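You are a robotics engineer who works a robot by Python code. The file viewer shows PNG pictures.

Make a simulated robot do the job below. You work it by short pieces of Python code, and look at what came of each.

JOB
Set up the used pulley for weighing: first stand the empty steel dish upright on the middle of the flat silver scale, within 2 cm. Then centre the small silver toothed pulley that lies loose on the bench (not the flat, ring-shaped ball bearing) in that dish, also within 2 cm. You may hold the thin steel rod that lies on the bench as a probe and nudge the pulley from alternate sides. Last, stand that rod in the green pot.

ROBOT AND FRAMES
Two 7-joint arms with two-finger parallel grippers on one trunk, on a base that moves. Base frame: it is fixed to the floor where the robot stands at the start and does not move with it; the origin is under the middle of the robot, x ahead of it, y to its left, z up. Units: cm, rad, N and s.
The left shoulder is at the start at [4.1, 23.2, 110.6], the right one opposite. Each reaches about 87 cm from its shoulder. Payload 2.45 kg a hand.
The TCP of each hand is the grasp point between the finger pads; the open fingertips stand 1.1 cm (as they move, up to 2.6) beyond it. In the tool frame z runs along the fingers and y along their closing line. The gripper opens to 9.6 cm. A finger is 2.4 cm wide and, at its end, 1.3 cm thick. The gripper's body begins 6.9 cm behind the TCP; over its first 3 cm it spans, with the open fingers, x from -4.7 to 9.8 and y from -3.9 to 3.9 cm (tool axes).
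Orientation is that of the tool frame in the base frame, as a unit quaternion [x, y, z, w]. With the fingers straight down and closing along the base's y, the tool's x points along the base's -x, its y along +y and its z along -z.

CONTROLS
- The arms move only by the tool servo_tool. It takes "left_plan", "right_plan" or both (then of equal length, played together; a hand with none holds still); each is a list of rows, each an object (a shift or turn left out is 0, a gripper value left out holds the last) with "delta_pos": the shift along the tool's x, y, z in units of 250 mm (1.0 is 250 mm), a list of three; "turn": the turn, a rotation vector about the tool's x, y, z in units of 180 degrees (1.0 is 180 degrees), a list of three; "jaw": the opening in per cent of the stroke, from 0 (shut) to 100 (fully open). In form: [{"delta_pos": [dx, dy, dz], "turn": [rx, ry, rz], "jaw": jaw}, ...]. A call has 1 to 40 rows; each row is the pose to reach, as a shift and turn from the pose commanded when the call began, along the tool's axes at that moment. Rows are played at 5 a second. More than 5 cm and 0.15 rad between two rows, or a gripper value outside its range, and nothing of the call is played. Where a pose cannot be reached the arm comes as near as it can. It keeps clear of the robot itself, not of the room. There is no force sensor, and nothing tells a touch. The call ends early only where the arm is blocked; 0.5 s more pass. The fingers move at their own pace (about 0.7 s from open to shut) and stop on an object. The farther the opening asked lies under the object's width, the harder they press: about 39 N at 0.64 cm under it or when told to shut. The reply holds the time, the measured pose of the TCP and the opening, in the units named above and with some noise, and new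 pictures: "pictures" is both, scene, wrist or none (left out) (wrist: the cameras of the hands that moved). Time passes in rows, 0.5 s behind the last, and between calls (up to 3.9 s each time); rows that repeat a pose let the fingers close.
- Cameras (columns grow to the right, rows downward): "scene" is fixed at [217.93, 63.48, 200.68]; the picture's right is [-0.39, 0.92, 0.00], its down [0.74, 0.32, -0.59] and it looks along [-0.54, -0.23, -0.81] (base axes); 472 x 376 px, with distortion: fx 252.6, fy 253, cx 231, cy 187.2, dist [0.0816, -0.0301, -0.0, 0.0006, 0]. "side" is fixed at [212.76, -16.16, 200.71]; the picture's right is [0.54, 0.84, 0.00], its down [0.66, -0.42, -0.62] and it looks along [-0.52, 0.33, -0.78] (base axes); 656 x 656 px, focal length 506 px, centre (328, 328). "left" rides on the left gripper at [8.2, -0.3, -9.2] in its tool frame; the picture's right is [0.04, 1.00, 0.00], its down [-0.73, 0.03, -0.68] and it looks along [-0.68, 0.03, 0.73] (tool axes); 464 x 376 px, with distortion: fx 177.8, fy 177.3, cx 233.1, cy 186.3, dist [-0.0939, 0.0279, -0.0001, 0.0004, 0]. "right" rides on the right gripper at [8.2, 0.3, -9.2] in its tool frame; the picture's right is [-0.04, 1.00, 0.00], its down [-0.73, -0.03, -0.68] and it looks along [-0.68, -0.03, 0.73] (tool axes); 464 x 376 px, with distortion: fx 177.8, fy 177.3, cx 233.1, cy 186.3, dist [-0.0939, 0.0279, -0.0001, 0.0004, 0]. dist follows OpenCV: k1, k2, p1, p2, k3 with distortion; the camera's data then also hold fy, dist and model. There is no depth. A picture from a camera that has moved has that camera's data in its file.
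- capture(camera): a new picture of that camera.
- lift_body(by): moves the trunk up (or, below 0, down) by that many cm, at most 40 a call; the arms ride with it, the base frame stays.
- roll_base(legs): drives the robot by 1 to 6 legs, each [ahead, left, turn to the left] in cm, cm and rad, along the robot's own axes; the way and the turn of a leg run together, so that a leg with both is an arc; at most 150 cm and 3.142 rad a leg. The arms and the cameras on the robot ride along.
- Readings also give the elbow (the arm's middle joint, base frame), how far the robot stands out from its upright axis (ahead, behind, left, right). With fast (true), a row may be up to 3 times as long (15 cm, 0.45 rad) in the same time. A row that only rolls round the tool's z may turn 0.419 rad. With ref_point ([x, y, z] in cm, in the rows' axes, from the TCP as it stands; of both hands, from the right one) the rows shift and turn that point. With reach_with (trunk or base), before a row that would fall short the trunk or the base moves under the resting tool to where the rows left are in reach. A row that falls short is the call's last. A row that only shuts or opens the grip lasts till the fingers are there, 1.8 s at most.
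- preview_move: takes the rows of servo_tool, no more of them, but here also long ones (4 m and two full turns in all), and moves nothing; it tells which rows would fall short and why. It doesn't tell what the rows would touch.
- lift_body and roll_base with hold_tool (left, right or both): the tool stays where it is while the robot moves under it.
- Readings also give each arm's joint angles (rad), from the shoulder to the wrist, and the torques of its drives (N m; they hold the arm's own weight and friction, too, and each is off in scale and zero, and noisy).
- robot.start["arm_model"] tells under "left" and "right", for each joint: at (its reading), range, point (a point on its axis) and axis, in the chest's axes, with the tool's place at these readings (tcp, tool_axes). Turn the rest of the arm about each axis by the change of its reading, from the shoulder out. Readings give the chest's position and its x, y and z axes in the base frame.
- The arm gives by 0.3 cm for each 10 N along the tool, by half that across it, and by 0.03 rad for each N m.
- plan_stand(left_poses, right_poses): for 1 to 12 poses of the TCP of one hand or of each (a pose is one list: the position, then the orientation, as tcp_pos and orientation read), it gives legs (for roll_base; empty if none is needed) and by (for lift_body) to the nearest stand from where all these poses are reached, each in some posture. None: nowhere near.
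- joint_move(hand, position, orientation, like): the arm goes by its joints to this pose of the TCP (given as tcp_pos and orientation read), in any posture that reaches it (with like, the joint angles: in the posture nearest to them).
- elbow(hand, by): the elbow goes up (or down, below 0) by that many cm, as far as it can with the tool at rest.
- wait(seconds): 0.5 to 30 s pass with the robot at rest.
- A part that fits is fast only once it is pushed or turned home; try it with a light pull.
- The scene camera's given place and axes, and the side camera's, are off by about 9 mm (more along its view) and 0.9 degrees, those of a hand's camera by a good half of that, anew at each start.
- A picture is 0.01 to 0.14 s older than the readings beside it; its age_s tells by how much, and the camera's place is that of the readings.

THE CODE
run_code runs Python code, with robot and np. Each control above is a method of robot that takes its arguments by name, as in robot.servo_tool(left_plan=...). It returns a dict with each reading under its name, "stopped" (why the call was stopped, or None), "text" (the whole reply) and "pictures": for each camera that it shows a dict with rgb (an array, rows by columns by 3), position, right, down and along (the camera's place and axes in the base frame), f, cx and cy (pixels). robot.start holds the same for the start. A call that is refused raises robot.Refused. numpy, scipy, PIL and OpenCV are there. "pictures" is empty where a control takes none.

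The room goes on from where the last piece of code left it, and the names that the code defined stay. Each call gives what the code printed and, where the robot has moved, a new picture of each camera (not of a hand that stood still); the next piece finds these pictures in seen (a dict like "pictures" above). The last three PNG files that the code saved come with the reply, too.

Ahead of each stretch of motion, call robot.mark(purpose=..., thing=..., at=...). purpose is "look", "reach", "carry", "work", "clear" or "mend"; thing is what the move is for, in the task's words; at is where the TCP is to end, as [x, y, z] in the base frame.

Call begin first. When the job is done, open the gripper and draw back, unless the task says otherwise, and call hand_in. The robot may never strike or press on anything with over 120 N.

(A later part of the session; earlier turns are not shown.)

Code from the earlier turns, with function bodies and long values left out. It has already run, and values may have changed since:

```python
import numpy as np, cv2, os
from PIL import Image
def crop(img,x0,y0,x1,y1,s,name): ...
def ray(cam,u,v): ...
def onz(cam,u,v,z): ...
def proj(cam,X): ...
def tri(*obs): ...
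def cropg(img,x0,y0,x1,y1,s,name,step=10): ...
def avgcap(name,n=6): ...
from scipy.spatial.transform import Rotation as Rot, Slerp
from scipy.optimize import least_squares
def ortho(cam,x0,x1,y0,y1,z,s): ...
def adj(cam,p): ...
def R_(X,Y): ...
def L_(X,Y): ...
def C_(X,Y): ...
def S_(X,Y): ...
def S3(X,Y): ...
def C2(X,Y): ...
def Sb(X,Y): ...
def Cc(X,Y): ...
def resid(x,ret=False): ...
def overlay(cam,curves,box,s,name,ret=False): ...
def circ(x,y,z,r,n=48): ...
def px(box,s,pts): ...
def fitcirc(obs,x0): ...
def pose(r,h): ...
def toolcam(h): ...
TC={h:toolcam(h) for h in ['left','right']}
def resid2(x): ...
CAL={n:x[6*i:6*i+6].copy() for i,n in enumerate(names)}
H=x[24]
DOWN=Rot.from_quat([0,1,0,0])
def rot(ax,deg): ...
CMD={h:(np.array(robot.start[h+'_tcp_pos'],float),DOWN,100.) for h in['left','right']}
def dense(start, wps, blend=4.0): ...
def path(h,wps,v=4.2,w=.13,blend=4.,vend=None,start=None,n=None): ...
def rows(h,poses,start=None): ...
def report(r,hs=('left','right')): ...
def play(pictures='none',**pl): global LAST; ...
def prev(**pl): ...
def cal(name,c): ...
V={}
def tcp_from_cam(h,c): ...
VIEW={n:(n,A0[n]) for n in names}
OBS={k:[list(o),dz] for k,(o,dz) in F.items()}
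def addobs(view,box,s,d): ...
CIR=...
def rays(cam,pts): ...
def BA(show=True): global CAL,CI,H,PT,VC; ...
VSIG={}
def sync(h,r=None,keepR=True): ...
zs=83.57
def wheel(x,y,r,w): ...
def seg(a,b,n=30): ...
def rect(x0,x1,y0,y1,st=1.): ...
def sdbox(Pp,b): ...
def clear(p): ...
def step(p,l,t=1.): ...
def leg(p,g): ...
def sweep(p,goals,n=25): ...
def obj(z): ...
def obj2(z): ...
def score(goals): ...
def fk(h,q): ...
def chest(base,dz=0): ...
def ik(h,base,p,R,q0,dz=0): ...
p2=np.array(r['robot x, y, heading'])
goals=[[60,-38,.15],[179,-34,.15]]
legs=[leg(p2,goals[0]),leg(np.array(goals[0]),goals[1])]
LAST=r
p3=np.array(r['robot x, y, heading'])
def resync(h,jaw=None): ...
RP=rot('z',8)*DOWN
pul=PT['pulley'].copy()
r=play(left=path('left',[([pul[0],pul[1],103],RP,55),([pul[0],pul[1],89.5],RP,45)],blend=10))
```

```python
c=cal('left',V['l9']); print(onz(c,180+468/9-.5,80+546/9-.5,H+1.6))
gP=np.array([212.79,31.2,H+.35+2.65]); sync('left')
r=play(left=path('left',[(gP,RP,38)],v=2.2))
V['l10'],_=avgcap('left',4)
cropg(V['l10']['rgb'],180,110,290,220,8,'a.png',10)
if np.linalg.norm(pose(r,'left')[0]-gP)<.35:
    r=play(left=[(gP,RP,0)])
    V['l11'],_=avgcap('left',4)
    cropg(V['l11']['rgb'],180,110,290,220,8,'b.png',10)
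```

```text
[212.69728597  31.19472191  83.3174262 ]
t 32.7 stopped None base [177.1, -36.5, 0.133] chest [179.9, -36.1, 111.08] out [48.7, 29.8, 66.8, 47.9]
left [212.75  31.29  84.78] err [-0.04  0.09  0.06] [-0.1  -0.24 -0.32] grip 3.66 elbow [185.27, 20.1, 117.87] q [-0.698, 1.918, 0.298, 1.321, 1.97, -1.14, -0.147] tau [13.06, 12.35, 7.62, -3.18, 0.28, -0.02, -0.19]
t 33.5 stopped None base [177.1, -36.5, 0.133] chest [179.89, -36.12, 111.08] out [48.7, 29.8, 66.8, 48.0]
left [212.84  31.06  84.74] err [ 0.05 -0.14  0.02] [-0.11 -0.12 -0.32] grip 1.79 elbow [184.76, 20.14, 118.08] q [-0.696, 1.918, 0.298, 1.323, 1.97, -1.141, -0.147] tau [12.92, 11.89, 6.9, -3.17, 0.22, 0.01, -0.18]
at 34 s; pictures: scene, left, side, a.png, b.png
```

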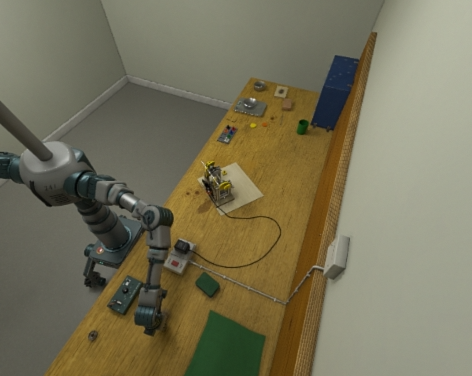

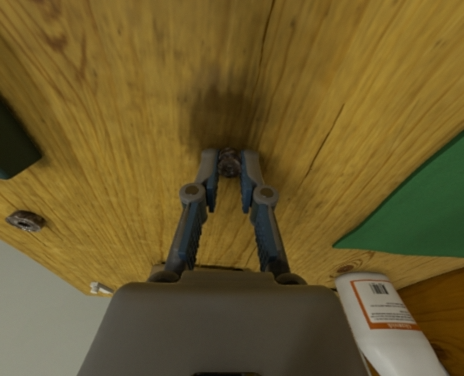

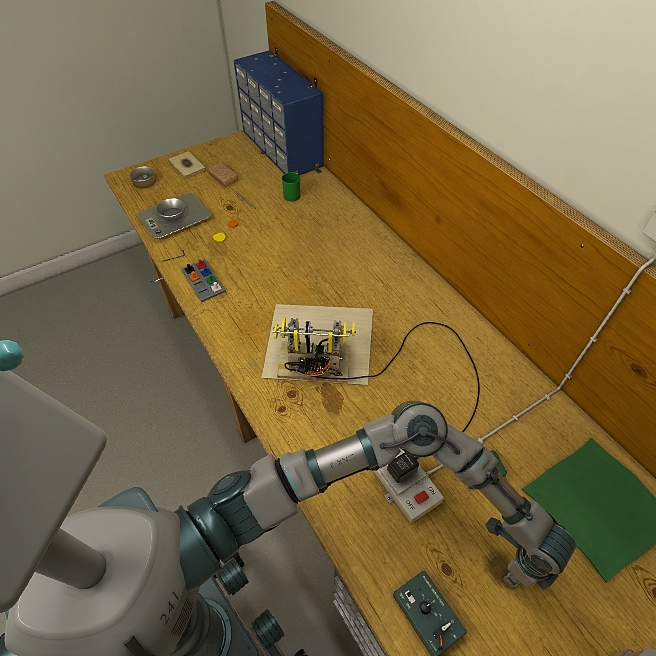

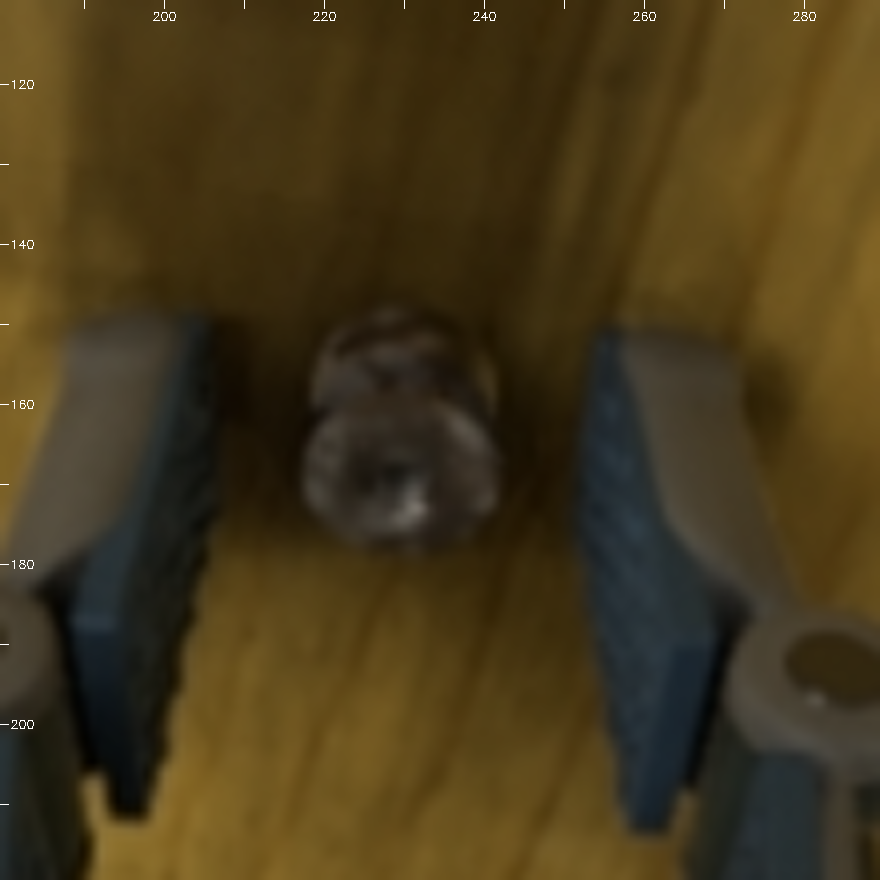

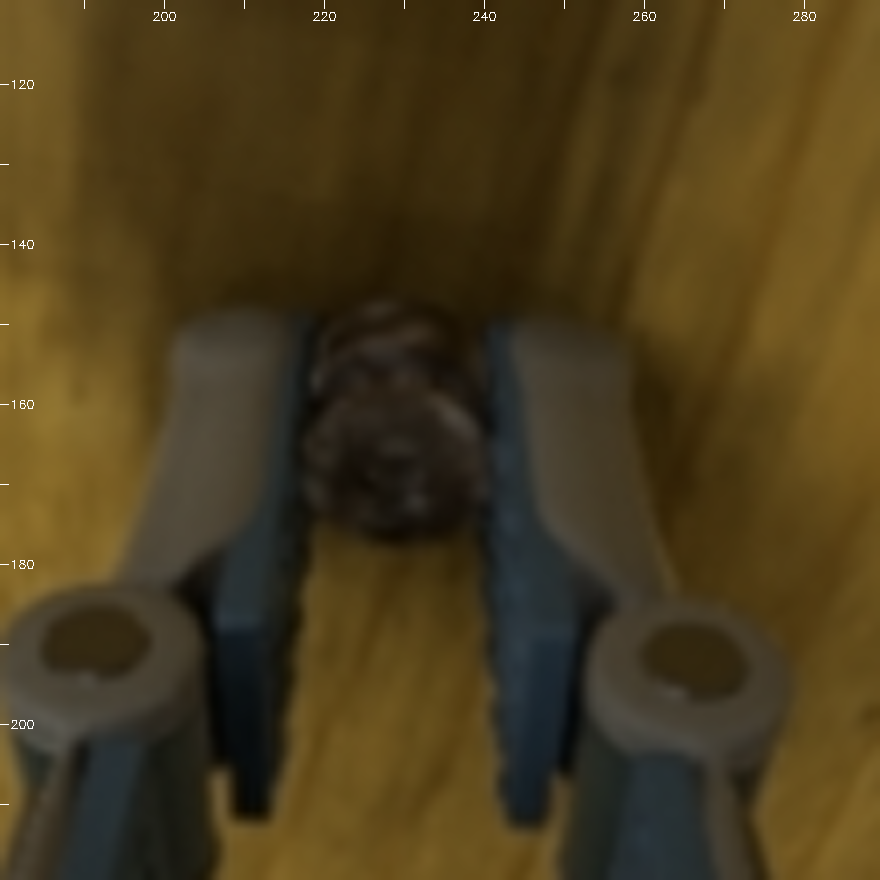

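```python
zP=pose(LAST,'left')[0][2]-H; print('TCP over pulley foot',zP)
rod0,rod1=PT['rod0'].copy(),PT['rod1'].copy(); ur=(rod1-rod0); Lr=np.linalg.norm(ur); ur/=Lr; yawr=np.degrees(np.arctan2(ur[1],ur[0])); print(Lr,yawr,PT['potrim'])
pot=PT['potrim'].copy()
def frame(az,pitch,camup):
    a,b=np.radians([az,pitch]); z=np.array([np.cos(a)*np.cos(b),np.sin(a)*np.cos(b),-np.sin(b)]); up=np.array([np.cos(a)*np.sin(b),np.sin(a)*np.sin(b),np.cos(b)])
    x=up if camup else -up; return Rot.from_matrix(np.stack([x,np.cross(z,x),z],1)),up
RR=rot('z',yawr)*DOWN
qL=np.array(LAST['left_joint angles'])
def sim(base,wps,start,q,dz=0):
    ps=path('left',wps,start=start); qs=[];es=[];els=[]
    for p,R,j in ps:
        q,e,el=ik('left',base,p,R,q,dz); qs.append(q); es.append(e); els.append(el)
    return np.array(qs),max(es),np.array(els),ps[-1]
for base in [(30,-28,.13),(40,-28,.13),(48,-28,.13)]:
    base=np.array(base)
    q,e,el=ik('left',base,np.array([62,13.8,87.]),RR,qL); print(base,'dish',q.round(2),round(e,2),el.round(0))
    for camup in (True,False):
        g=(rod0+2.1*ur if camup else rod1-2.1*ur)+[0,0,2.5]
        qg,e,el=ik('left',base,g,RR,q); print('  rod',camup,qg.round(2),round(e,2),el.round(0))
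        for az in (60,90,115):
            Rf,up=frame(az,20,camup); gp=np.r_[pot[:2],H+.4]+10.9*up-1.5*np.r_[np.cos(np.radians(az)),np.sin(np.radians(az)),0]-2.4*Rf.apply([0,0,1])
            qs,e,els,_=sim(base,[(g+[0,0,8],RR,0),(gp+10*up,Rf,0),(gp,Rf,0)],(g,RR,0),qg)
            print('     az',az,qs[-1].round(2),'err',round(e,2),'maxstep',np.abs(np.diff(qs,axis=0)).max().round(2),'min|q6|',np.abs(qs[:,5]).min().round(2),els[-1].round(0))
```

```text
TCP over pulley foot 3.022573804495977
12.937505281094847 8.463990368044701 [72.96258704 56.20549809 89.64560035]
[ 30.   -28.     0.13] dish [-0.46  1.98  0.26  2.18  1.68 -1.11  0.77] 0.0 [ 37.  28. 121.]
  rod True [-0.5   1.77  0.23  1.43  1.8  -1.22 -0.08] 0.0 [ 33.  30. 115.]
     az 60 [-0.74  1.96  0.13  1.35  0.29 -0.69 -1.  ] err 0.0 maxstep 0.17 min|q6| 0.62 [ 39.  29. 118.]
     az 90 [-1.05  2.28  0.21  1.09  0.94 -1.03 -1.01] err 0.0 maxstep 0.12 min|q6| 1.02 [ 50.  24. 118.]
     az 115 [-1.15  2.5   0.    0.84  1.54 -1.17 -1.07] err 3.64 maxstep 0.15 min|q6| 1.17 [ 55.  20. 117.]
  rod False [-0.99  2.08  0.46  1.05  2.16 -1.14 -0.26] 0.01 [ 44.  27. 117.]
     az 60 [-0.77  1.91  0.22  1.35  0.29 -0.71  2.06] err 0.0 maxstep 0.3 min|q6| 0.62 [ 38.  29. 117.]
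     az 90 [-1.05  2.27  0.22  1.09  0.93 -1.03  2.13] err 0.0 maxstep 0.17 min|q6| 0.88 [ 49.  24. 118.]
     az 115 [-1.15  2.5   0.    0.84  1.54 -1.17  2.08] err 3.64 maxstep 0.34 min|q6| 1.03 [ 55.  20. 117.]
[ 40.   -28.     0.13] dish [ 0.03  2.18 -0.41  2.46  1.65 -0.81  0.77] 0.01 [ 41.  25. 129.]
  rod True [ 0.24  1.96 -0.77  1.67  1.97 -0.97 -0.19] 0.0 [ 38.  28. 122.]
     az 60 [ 0.15  1.83 -0.68  1.61  0.12 -0.72 -1.02] err 0.0 maxstep 0.18 min|q6| 0.63 [ 39.  29. 118.]
     az 90 [-0.66  2.01  0.01  1.47  0.64 -1.16 -0.94] err 0.0 maxstep 0.13 min|q6| 0.99 [ 49.  28. 120.]
     az 115 [-1.03  2.25  0.16  1.09  1.18 -1.32 -0.95] err 0.0 maxstep 0.16 min|q6| 0.99 [ 59.  25. 118.]
  rod False [-0.37  1.86 -0.05  1.41  1.95 -1.11 -0.17] 0.0 [ 44.  29. 118.]
     az 60 [ 0.6   1.74 -1.    1.61  0.15 -0.74  1.91] err 0.0 maxstep 0.27 min|q6| 0.58 [ 37.  30. 115.]
     az 90 [-0.67  1.92  0.12  1.47  0.58 -1.22  2.12] err 0.0 maxstep 0.19 min|q6| 0.88 [ 48.  29. 118.]
     az 115 [-1.03  2.24  0.18  1.09  1.16 -1.33  2.19] err 0.0 maxstep 0.16 min|q6| 1.02 [ 58.  25. 118.]
[ 48.   -28.     0.13] dish [ 0.13  2.36 -0.75  2.51  1.77 -0.58  0.48] 3.14 [ 47.  21. 134.]
  rod True [ 0.42  2.1  -1.11  1.79  2.06 -0.82 -0.34] 0.0 [ 42.  26. 126.]
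     az 60 [ 0.68  1.93 -1.27  1.74 -0.04 -0.68 -0.93] err 0.0 maxstep 0.2 min|q6| 0.59 [ 40.  28. 119.]
     az 90 [-0.07  1.89 -0.51  1.68  0.48 -1.2  -0.95] err 0.0 maxstep 0.14 min|q6| 0.86 [ 49.  29. 120.]
     az 115 [-0.71  2.08 -0.05  1.39  0.99 -1.38 -0.85] err 0.0 maxstep 0.15 min|q6| 0.86 [ 59.  27. 120.]
  rod False [ 0.18  1.94 -0.71  1.6   2.   -0.98 -0.23] 0.0 [ 46.  28. 122.]
     az 60 [ 1.23  1.91 -1.61  1.74  0.05 -0.68  1.89] err 0.0 maxstep 0.28 min|q6| 0.5 [ 37.  28. 114.]
     az 90 [ 0.57  1.72 -0.93  1.68  0.35 -1.3   1.97] err 0.0 maxstep 0.19 min|q6| 0.79 [ 45.  30. 114.]
     az 115 [-0.71  1.99  0.07  1.39  0.89 -1.46  2.24] err 0.0 maxstep 0.25 min|q6| 0.93 [ 57.  28. 119.]
at 34 s; pictures: none, as the robot has not moved
```

```python
dishS=np.array([62.0,13.8,zs])
robot.mark(purpose='carry',thing='small silver toothed pulley',at=[62.0,13.8,float(zs+.24+zP)])
r=play(left=path('left',[(gP+[0,0,13],RP,0),([205.1,7.3,112],RP,0)],blend=8))
V['l12'],_=avgcap('left',3)
cropg(V['l12']['rgb'],180,110,290,220,6,'a.png',10)
```

```text
t 37.1 stopped None base [177.09, -36.5, 0.133] chest [180.08, -36.09, 110.9] out [44.5, 29.8, 61.8, 47.9]
left [205.28   7.23 111.92] err [ 0.18 -0.07 -0.08] [-0.22 -0.13 -0.32] grip 1.79 elbow [174.88, 17.01, 127.23] q [0.244, 2.039, 0.255, 2.042, 2.175, -1.689, 0.539] tau [7.69, 12.04, 7.33, -4.3, 0.15, 0.14, -0.17]
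at 37 s; pictures: scene, left, side, a.png
```

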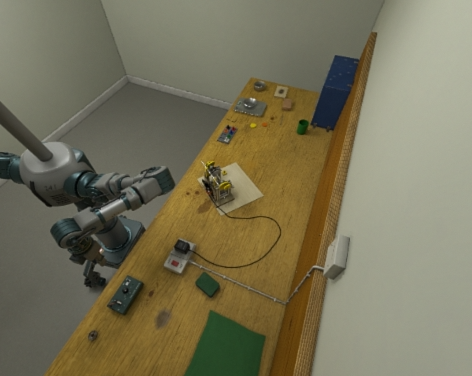

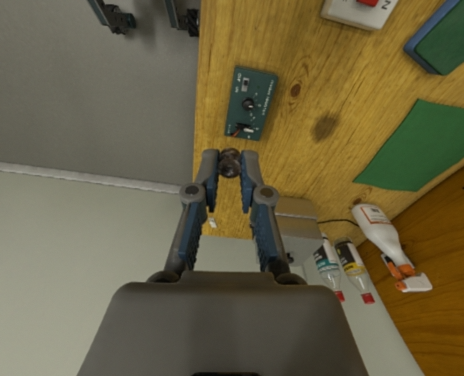

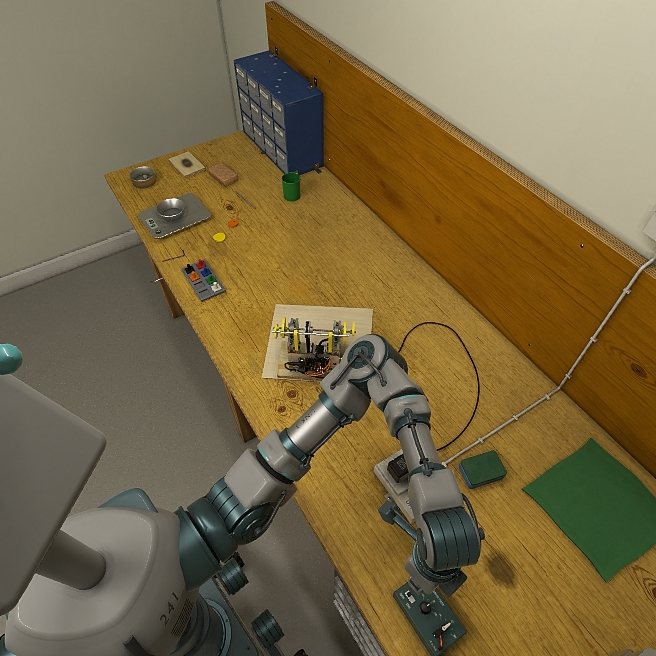

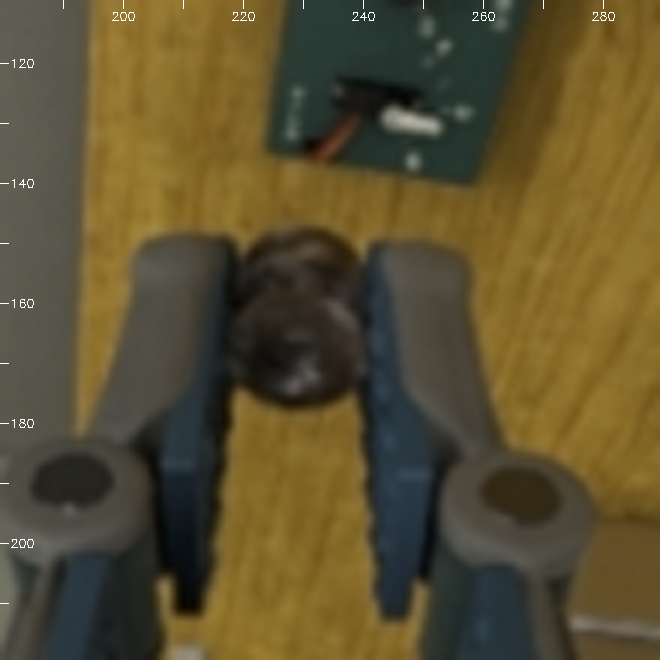

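```python
p3=np.array(LAST['robot x, y, heading']); g=[34,-31,p3[2]]
print(sweep(p3,[g],30)[0].min(0).round(1)); l=leg(p3,g); print(l)
r=robot.roll_base(legs=[l]); LAST=r; resync('left'); resync('right'); report(r)
p4=np.array(r['robot x, y, heading']); print(clear(p4).round(1))
V['l13'],_=avgcap('left',5); V['r13'],_=avgcap('right',5)
overlay(cal('left',V['l13']),[circ(*dishS[:2],zs+3,5),circ(*dishS[:2],zs+.24,3.27),[PT[k] for k in['tare','knot','rod0','rod1','orange','yellow','potrim']]],(160,20,440,200),4,'a.png')
```

```text
[34.3 14.4 21.3 12.   9.8]
[-141.09695961286556, 24.4263400452338, 0.0]
t 44.3 stopped None base [35.6, -29.35, 0.11] chest [37.98, -28.8, 110.97] out [44.6, 30.7, 61.8, 47.9]
left [ 64.26  13.86 111.93] err [0. 0. 0.] [0. 0. 0.] grip 1.79 elbow [34.32, 24.52, 126.98] q [0.244, 2.039, 0.257, 2.044, 2.175, -1.688, 0.539] tau [8.35, 11.13, 7.08, -4.08, 0.23, -0.04, -0.18]
right [ 76.56 -37.01 111.87] err [0. 0. 0.] [0. 0. 0.] grip 5.78 elbow [68.19, -67.46, 126.94] q [2.262, 0.654, -1.618, 1.915, -1.019, 1.7, -1.848] tau [15.19, -2.33, 8.16, -3.02, 0.27, 0.08, -0.17]
[ 36.4  13.2  19.6  46.7 121.3]
at 44 s; pictures: scene, right, left, side, a.png
```

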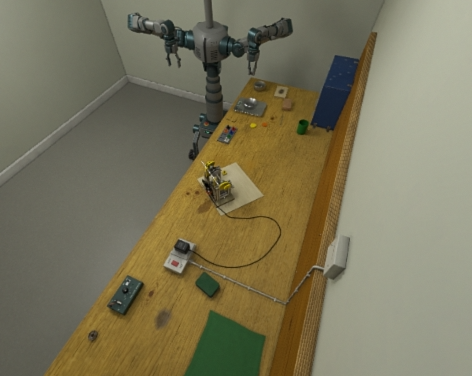

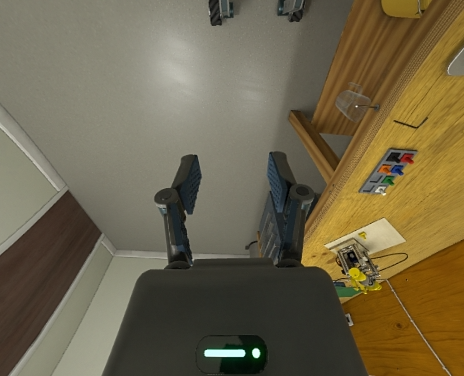

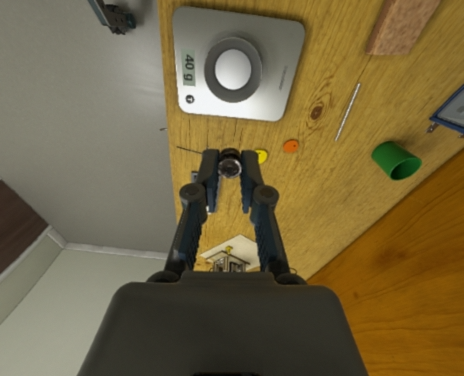

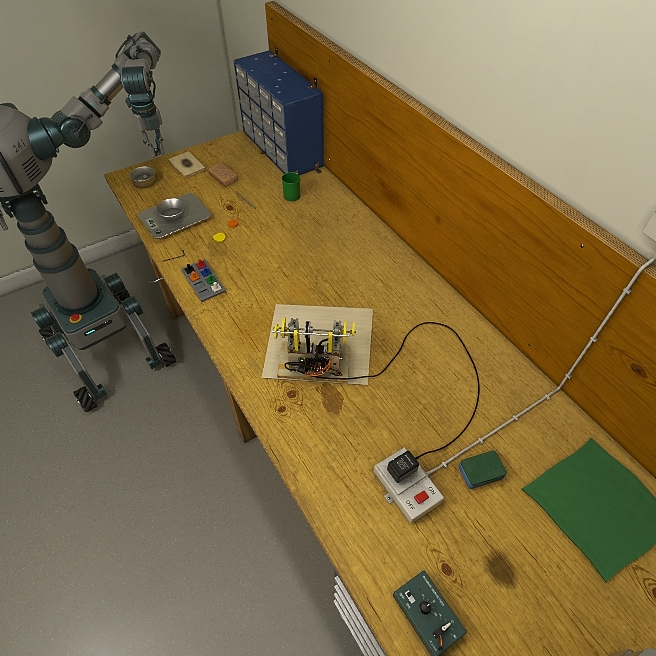

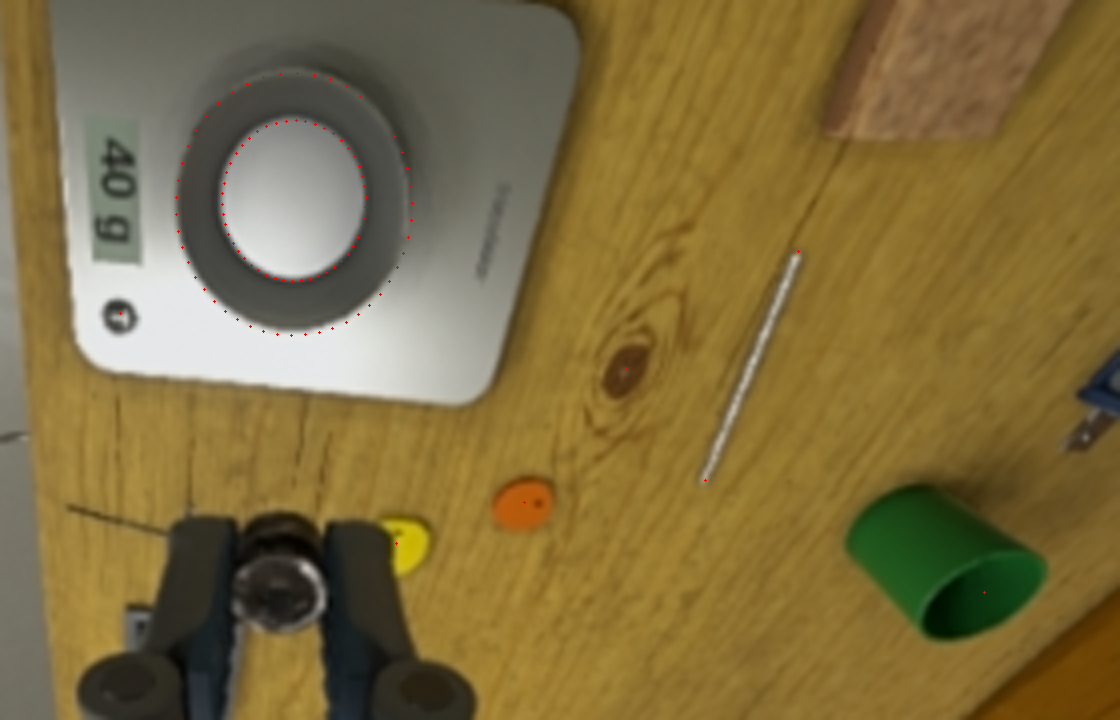

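```python
VIEW['l13']=('left',V['l13']); VSIG['l13']=.1
addobs('l13',(160,20),4,{'knot':(626,371),'orange':(524,504),'tare':(119,316),'rod0':(797,253),'rod1':(705,482),'potrim':(984,595),'lcdA':(84,118),'lcdB':(139,122),'lcdC':(142,266),'lcdD':(92,261),'hexend':(69,508)})
CIR['rimS']=([('l13',px((160,20),4,[(292,66),(360,90),(411,200),(380,285),(292,331),(215,295),(177,200),(205,112)]))],[62,13.8,86.6,5.]) 
CIR['rimS'][0].append(('r5',px((225,140),6,[(700,128),(755,148),(767,195),(730,263),(625,304),(560,285),(540,240),(580,175)])))
BA(['knot','tare','rod0','rod1','potrim','lcdA','lcdB','lcdC','lcdD'])
d=np.array([onz(VC['l13'],u,v,zs+3) for u,v in CIR['rimS'][0][0][1]])
s=least_squares(lambda q:np.linalg.norm(d[:,:2]-q[:2],axis=1)-q[2],[62,14,5]); print('dish',s.x.round(2)); dishS=np.r_[s.x[:2],zs]
o,dd=ray(adj(TC['left'],CAL['left']),229.5,167.3); inh=o+dd*(zP-1.6-o[2])/dd[2]; print('in hand',inh.round(2))
tP=dishS+[0,0,.24+zP]-RR.apply([inh[0],inh[1],0]); print(tP)
r=play(left=path('left',[(tP+[0,0,10],RR,0),(tP+[0,0,.5],RR,0)],blend=6,vend=5))
V['l14'],_=avgcap('left',4)
overlay(cal('left',V['l14']),[circ(*dishS[:2],zs+3,5),circ(*dishS[:2],zs+.24,3.27)],(80,60,340,240),4,'a.png')
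```

```text
scene [-0.06  0.5  -0.46] [0.24 0.66 0.04]
side [ 0.14 -0.17 -0.13] [-0.32 -0.02 -0.32]
left [ 0.24 -0.05  0.22] [0.04 0.1  0.05]
right [-0.01  0.12 -0.75] [0.12 0.11 0.03]
H 81.74 0.14 cost 43.4 461
left [-0.    0.03 -0.01] [-0.12  0.02 -0.04]
right [ 0.04  0.02 -0.01] [-0.06  0.14  0.  ]
r1 [ 0.   -0.    0.05] [ 0.03 -0.1  -0.03]
r4 [-0.12 -0.   -0.08] [ 0.09  0.01 -0.06]
r2 [-0.    0.01  0.01] [-0.06 -0.06  0.02]
r5 [ 0. -0.  0.] [-0.01  0.04  0.06]
l8 [-0.   -0.01 -0.04] [ 0.02  0.01 -0.01]
r8 [-0.01 -0.    0.02] [ 0.01 -0.03 -0.01]
l13 [ 0.05 -0.06 -0.  ] [ 0.07 -0.    0.05]
knot [67.05 33.25 81.74] [0.15 0.13 0.15]
rod0 [59.74 39.24 81.97] [0.14 0.14 0.15]
rod1 [72.54 41.14 81.99] [0.17 0.15 0.15]
potrim [72.98 56.21 89.69] [0.18 0.18 0.18]
tare [68.01  5.92 83.69] [0.15 0.1  0.16]
lcdA [59.7   4.38 83.52] [0.14 0.09 0.17]
lcdB [59.66  6.76 83.57] [0.13 0.09 0.16]
lcdC [65.49  7.   83.61] [0.17 0.1  0.21]
lcdD [65.49  4.74 83.79] [0.18 0.1  0.23]
rim [48.23  8.28 84.7   5.03]
bot [48.27  8.28 81.96  3.27]
rimS [61.66 13.79 86.33  5.  ]
dish [61.62 13.79  4.95]
in hand [ 0.36 -0.    1.42]
[61.97730739 13.84964649 86.8325738 ]
t 46.5 stopped None base [35.62, -29.35, 0.11] chest [37.94, -28.79, 110.98] out [44.5, 30.7, 64.9, 47.9]
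left [62.01 13.92 87.29] err [ 0.03  0.07 -0.04] [ 0.01 -0.11  0.03] grip 1.79 elbow [34.61, 28.32, 116.53] q [0.386, 1.763, -0.489, 2.342, 1.566, -1.302, 0.742] tau [7.4, 12.51, 7.32, -0.59, 0.27, 0.12, -0.2]
at 47 s; pictures: scene, left, side, a.png
```

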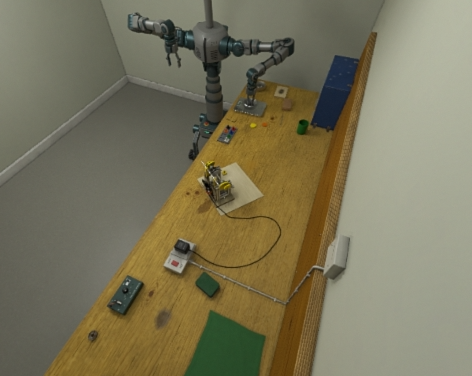

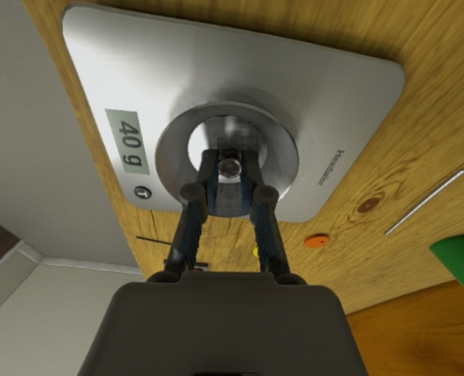

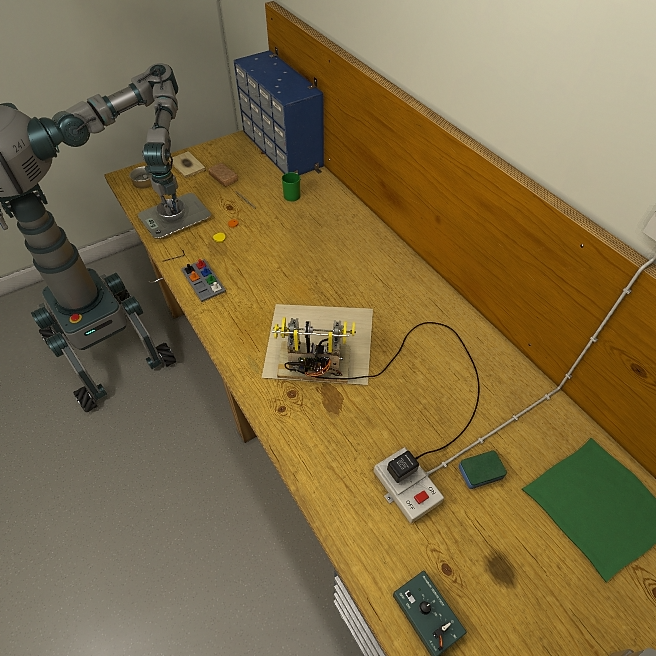

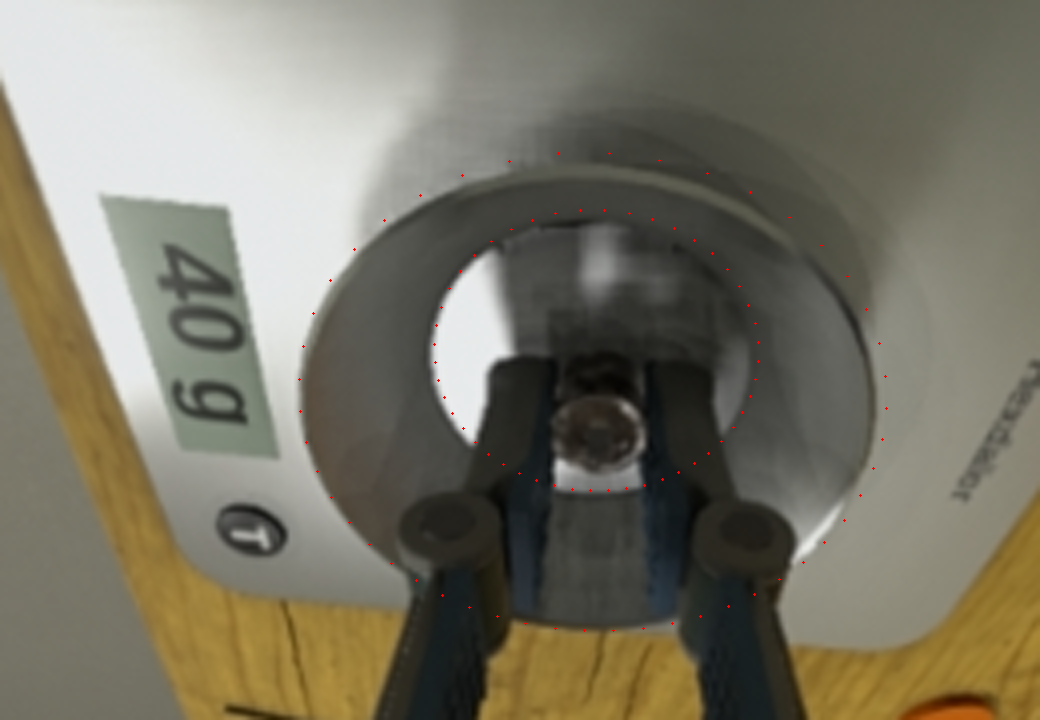

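```python
sync('left'); p=CMD['left'][0]
r=play(left=path('left',[(np.array([62.05,13.83,86.68]),RR,0)],v=1))
cropg(avgcap('left',3)[0]['rgb'],80,60,340,240,3,'a.png')
```

```text
t 47.5 stopped None base [35.62, -29.34, 0.11] chest [37.86, -28.83, 110.91] out [44.4, 30.6, 64.9, 47.9]
left [62.08 13.78 86.97] err [ 0.03 -0.05  0.29] [ 0.13 -0.22  0.03] grip 1.79 elbow [34.7, 28.44, 115.85] q [0.377, 1.747, -0.483, 2.344, 1.548, -1.309, 0.75] tau [5.09, 10.63, 5.84, -0.19, 0.34, 0.24, -0.16]
at 48 s; pictures: scene, left, side, a.png
```

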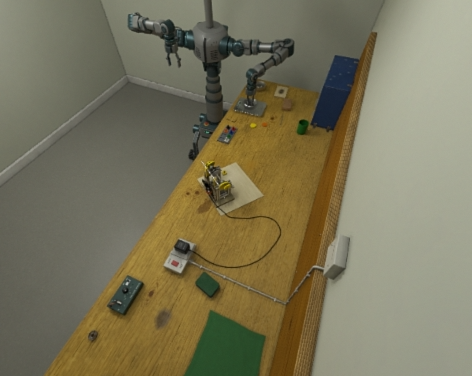

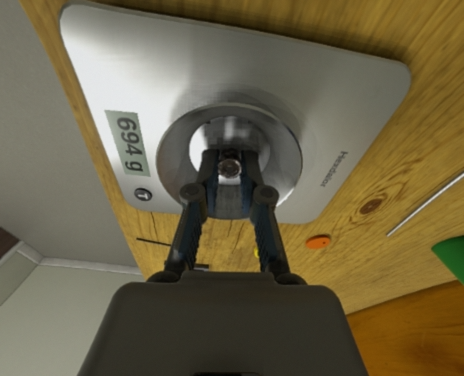

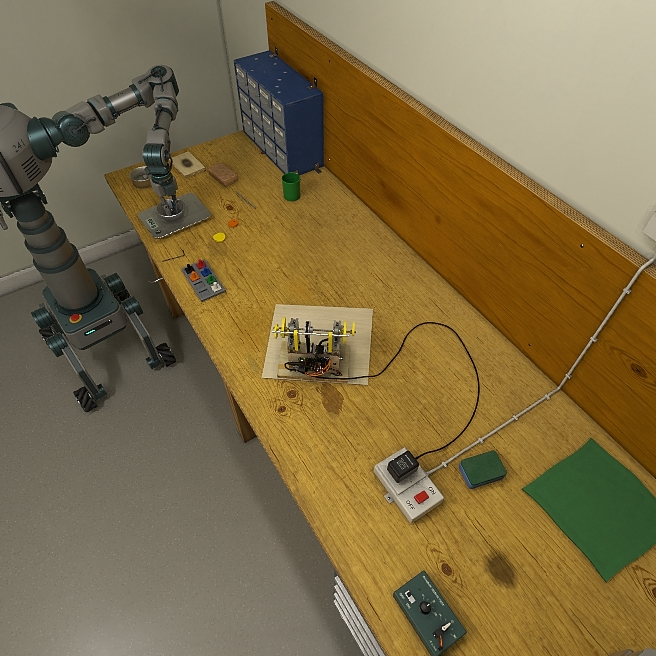

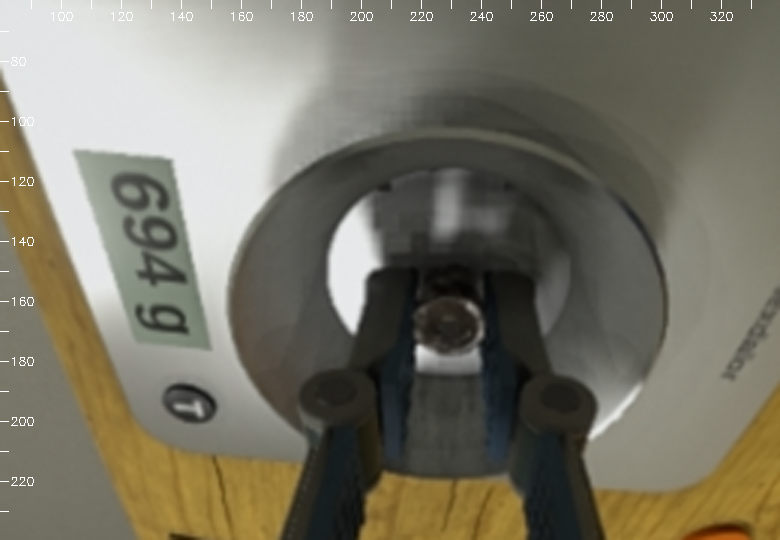

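```python
rod0,rod1=PT['rod0'].copy(),PT['rod1'].copy(); ur=rod1-rod0; ur[2]=0; Lr=np.linalg.norm(ur); ur/=Lr
gR=rod0+2.1*ur; gR[2]=H+.12+2.65
p=CMD['left'][0]
robot.mark(purpose='clear',thing='small silver toothed pulley',at=[62.05,13.83,95.0])
r=play(left=[(p+[0,0,.28],RR,27)])
cropg(avgcap('left',3)[0]['rgb'],80,60,340,240,3,'a.png')
```

```text
t 48.5 stopped None base [35.62, -29.35, 0.11] chest [37.91, -28.79, 110.9] out [44.5, 30.6, 64.9, 47.9]
left [62.12 13.73 87.06] err [ 0.07 -0.1   0.1 ] [ 0.01 -0.11  0.03] grip 2.64 elbow [34.7, 28.44, 115.85] q [0.379, 1.744, -0.48, 2.342, 1.552, -1.314, 0.75] tau [7.81, 12.4, 7.32, -0.89, 0.32, 0.14, -0.23]
at 48 s; pictures: scene, left, side, a.png
```

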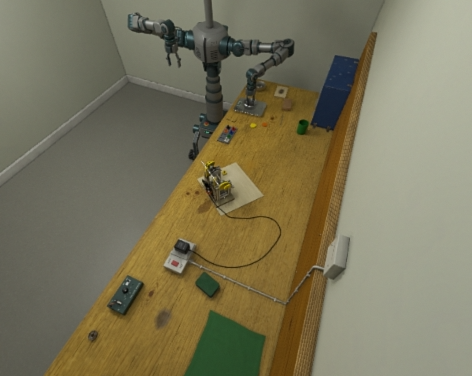

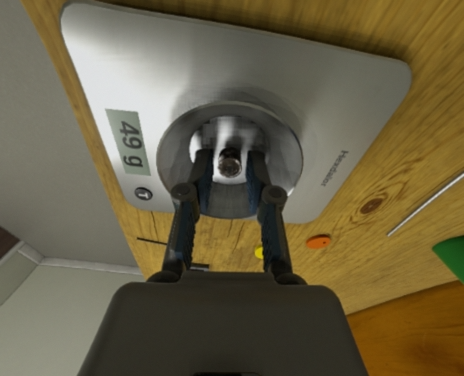

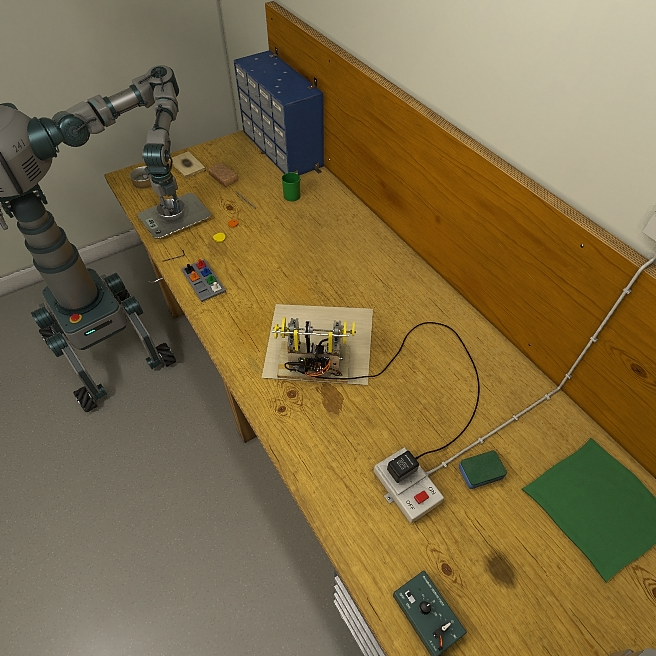

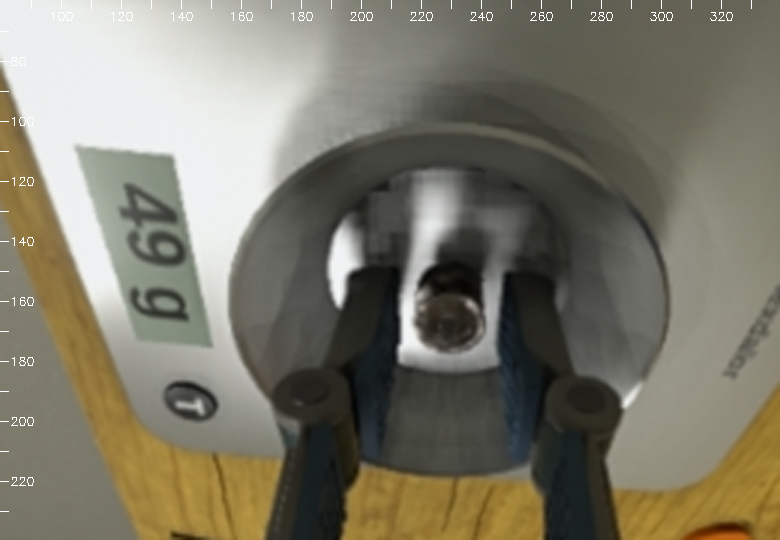

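```python
V['l15'],_=avgcap('left',3)
robot.mark(purpose='reach',thing='thin steel rod',at=[float(a) for a in gR])
p=CMD['left'][0]
r=play(left=path('left',[(p+[0,0,9],RR,27),(gR+[0,0,10],RR,27),(gR+[0,0,3],RR,27)],blend=4))
V['l16'],_=avgcap('left',5)
c=cal('left',V['l16'])
overlay(c,[seg(rod0,rod1,14)],(170,90,290,270),6,'a.png')
overlay(c,[circ(*pot,3,24)],(290,100,464,280),6,'b.png')
overlay(c,[circ(*dishS[:2],zs+3,5,24)],(0,60,170,220),6,'c.png')
```

```text
t 51.2 stopped None base [35.62, -29.35, 0.11] chest [38.03, -28.63, 110.97] out [44.5, 30.7, 69.9, 47.9]
left [61.88 39.66 87.48] err [ 0.06  0.11 -0.03] [ 0.01 -0.11  0.03] grip 2.6 elbow [33.06, 28.07, 117.13] q [0.534, 1.799, -0.747, 1.559, 1.787, -1.276, -0.131] tau [7.24, 17.36, 8.44, -1.98, 0.13, 0.12, -0.14]
at 51 s; pictures: scene, left, side, a.png, b.png, c.png
```

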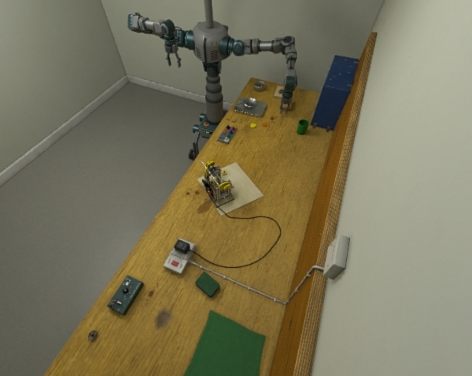

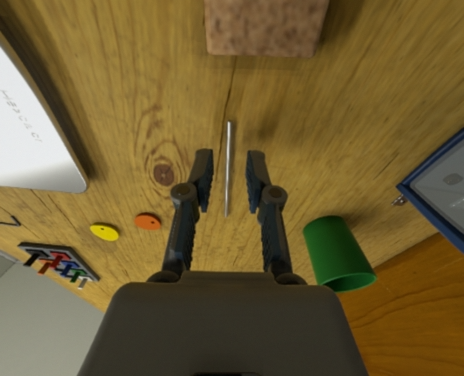

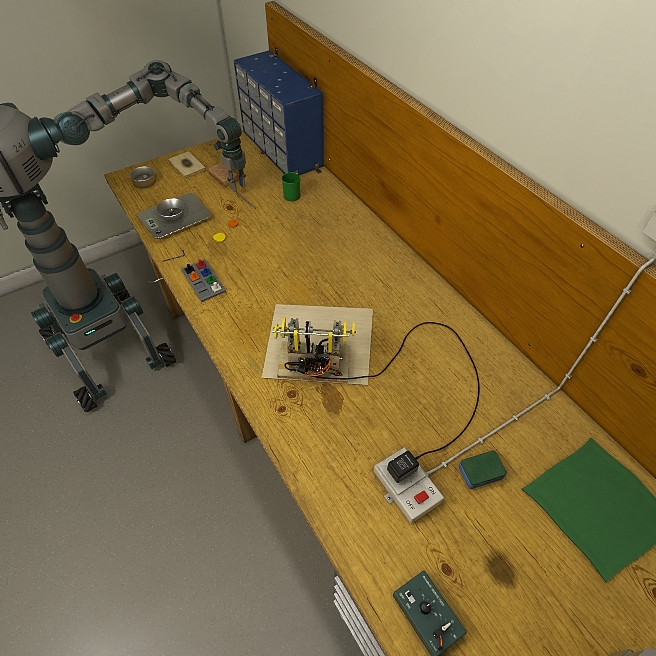

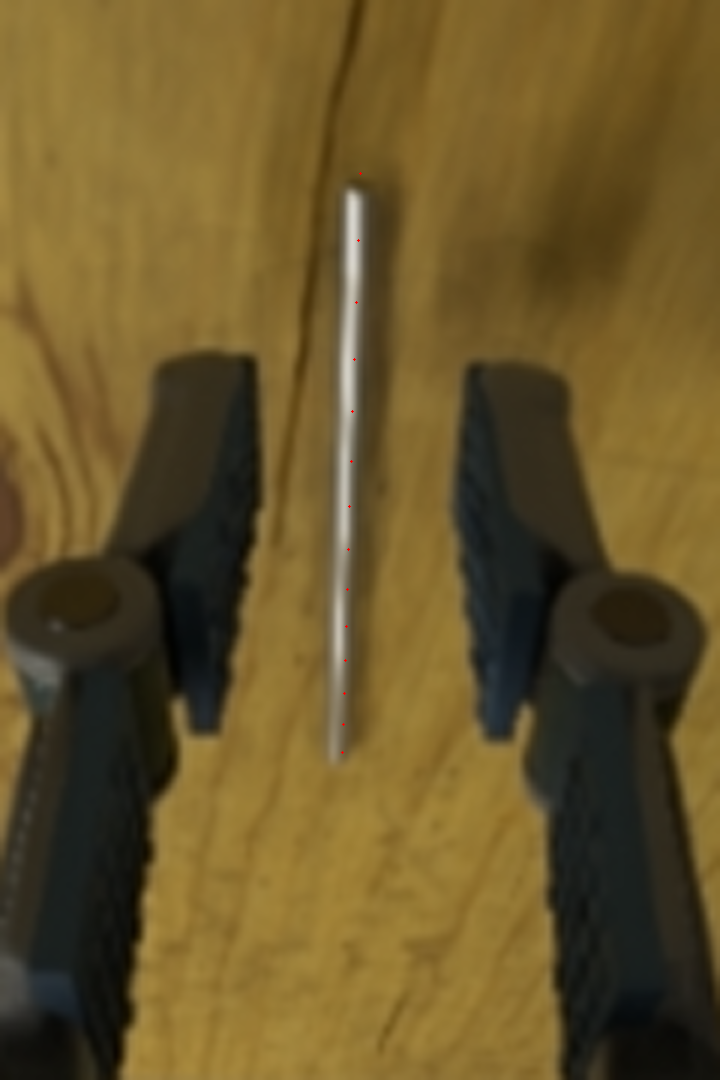

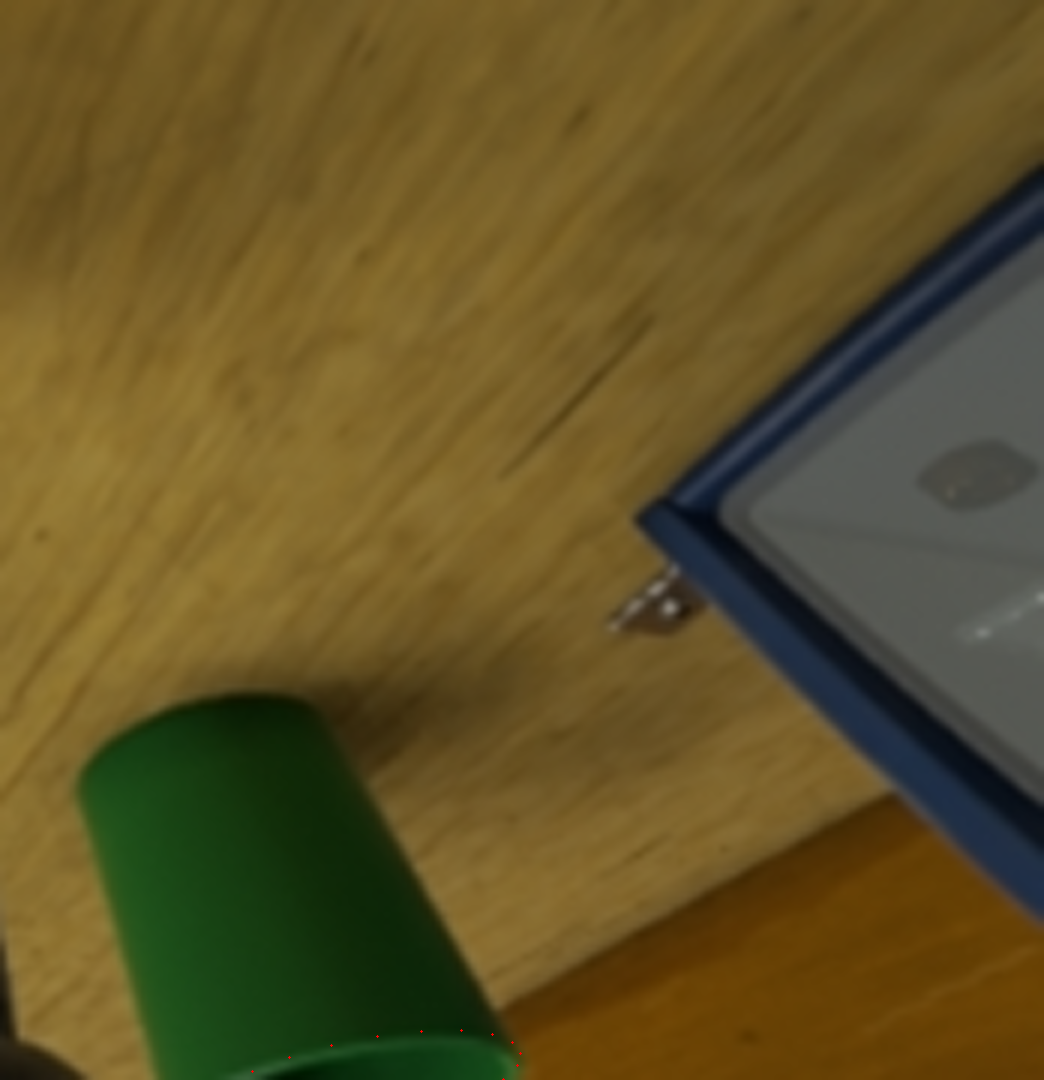

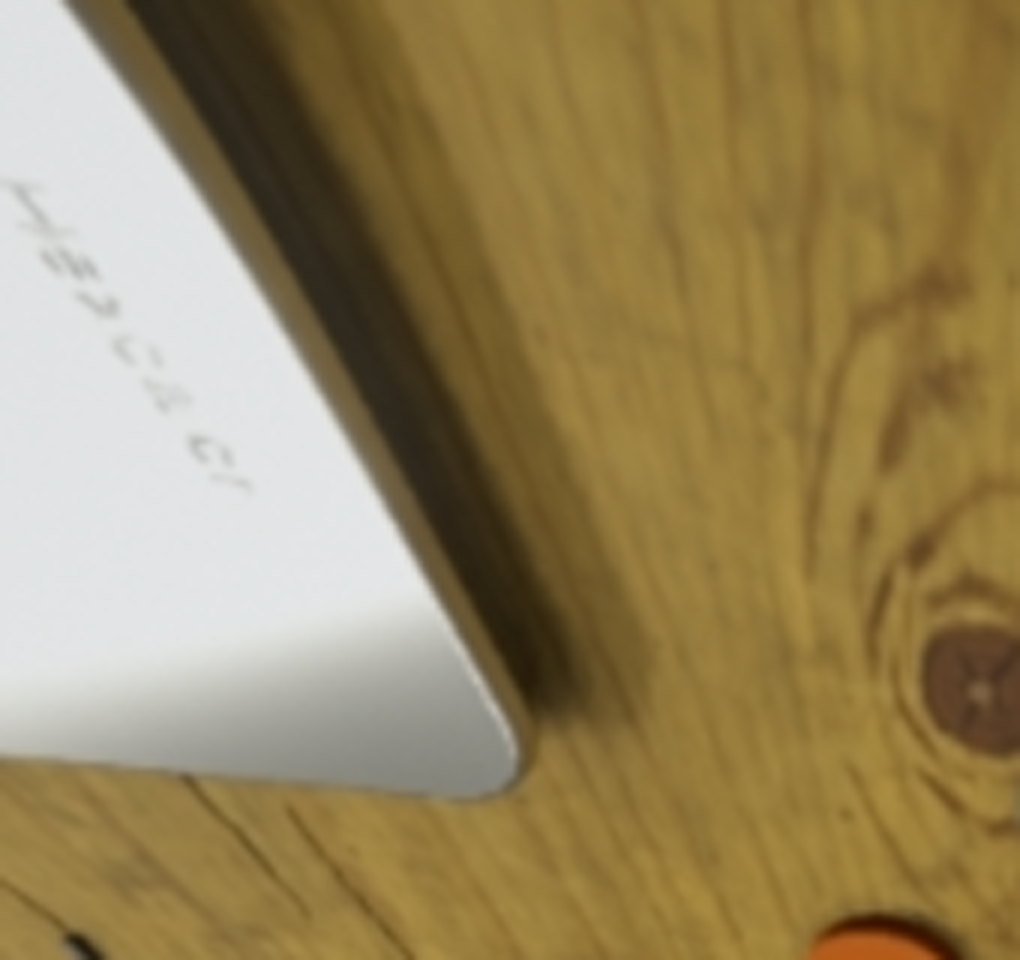

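```python
VIEW['l16']=('left',V['l16'])
def blob(img,u,v,rad,fn):
    sub=img[v-rad:v+rad+1,u-rad:u+rad+1].astype(float); m=fn(sub); yy,xx=np.nonzero(m); return u-rad+xx.mean(),v-rad+yy.mean()
im=V['l16']['rgb']
o_=blob(im,147,222,18,lambda s:(s[...,0]>1.7*s[...,1])&(s[...,0]>70)); y_=blob(im,104,232,18,lambda s:(s[...,2]<.18*s[...,1])&(s[...,1]>.85*s[...,0])); print(o_,y_)
OBS['orange'][0].append(('l16',*o_)); OBS['yellow'][0].append(('l16',*y_))
addobs('l16',(170,90),6,{'rod0':(356,180),'rod1':(337,762)})
addobs('l16',(0,60),6,{'knot':(982,690)})
OBS['rod0'][1]=OBS['rod1'][1]=.2
CIR['pot']=([('l13',px((160,20),4,[(1010,552),(1037,557),(1047,577),(1030,607),(990,631),(950,641),(925,632),(922,612),(940,582),(975,560)])),
 ('right',px((220,0),5,[(1050,836),(1080,838),(1092,855),(1070,885),(1025,909),(985,917),(963,905),(972,877),(1005,850)])),
 ('l16',px((290,100),6,[(250,1072),(340,1047),(430,1035),(490,1040),(520,1065)]))],[73,56.2,89.7,3.])
BA(['knot','rod0','rod1','potrim'])
def tcp_from_calcam(h,c):
    t=adj(TC[h],CAL[h]); M=np.stack([c['right'],c['down'],c['along']],1); Mt=np.stack([t['right'],t['down'],t['along']],1)
    R=Rot.from_matrix(M@Mt.T); return c['position']-R.apply(t['position']),R
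pt,Rt=tcp_from_calcam('left',VC['l16']); print('tcp',pt.round(2),'over bench',(pt[2]-H).round(2),np.degrees((Rt*RR.inv()).as_rotvec()).round(2))
c=adj(TC['left'],CAL['left'])
for X,Y in [(253,357),(468,364)]:
    o,d=ray(c,170+X/6-.5,90+Y/6-.5); print('tip',(o+d*(1.09-o[0])/d[0]).round(2))
print('rod in tool',Rt.inv().apply(PT['rod0']-pt).round(2),Rt.inv().apply(PT['rod1']-pt).round(2))
print('cabinet corner',onz(VC['l16'],290+637/6,100+518/6,H).round(1))
```

```text
(np.float64(147.1525974025974), np.float64(221.28571428571428)) (np.float64(104.72692307692307), np.float64(231.6076923076923))
scene [-0.08  0.54 -0.45] [0.25 0.64 0.08]
side [ 0.17 -0.18 -0.14] [-0.34 -0.04 -0.29]
left [ 0.27 -0.05  0.2 ] [0.04 0.03 0.05]
right [ 0.    0.12 -0.76] [0.08 0.06 0.06]
H 81.78 0.14 cost 49.3 501
left [ 0.    0.03 -0.  ] [-0.17  0.04 -0.03]
right [ 0.04  0.02 -0.01] [-0.05  0.12  0.01]
r1 [0.   0.01 0.06] [ 0.02 -0.1  -0.02]
r4 [-0.13  0.01 -0.08] [ 0.06  0.01 -0.06]
r2 [-0.    0.01  0.01] [-0.08 -0.07  0.04]
r5 [ 0. -0.  0.] [-0.01  0.04  0.05]
l8 [-0.01 -0.01 -0.03] [ 0.01 -0.   -0.02]
r8 [-0.01 -0.01  0.01] [ 0.02 -0.02 -0.01]
l13 [ 0.06 -0.04  0.02] [ 0.05 -0.04  0.05]
l16 [ 0.01 -0.03 -0.02] [ 0.06  0.02 -0.01]
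knot [67.12 33.24 81.75] [0.12 0.09 0.14]
rod0 [59.79 39.2  81.97] [0.12 0.08 0.14]
rod1 [72.62 41.08 82.02] [0.14 0.1  0.14]
potrim [73.06 56.16 89.69] [0.16 0.16 0.17]
rim [48.26  8.26 84.72  5.03]
bot [48.29  8.25 81.99  3.27]
rimS [61.7  13.77 86.35  5.  ]
pot [73.33 56.2  89.67  3.3 ]
tcp [62.01 39.7  87.5 ] over bench 5.72 [-0.01 -0.2  -0.02]
tip [ 1.09 -1.39  2.7 ]
tip [1.09 1.34 2.72]
rod in tool [ 2.29 -0.17  5.52] [-10.68  -0.19   5.51]
cabinet corner [63.7 60.5 81.8]
at 51 s; pictures: none, as the robot has not moved
```

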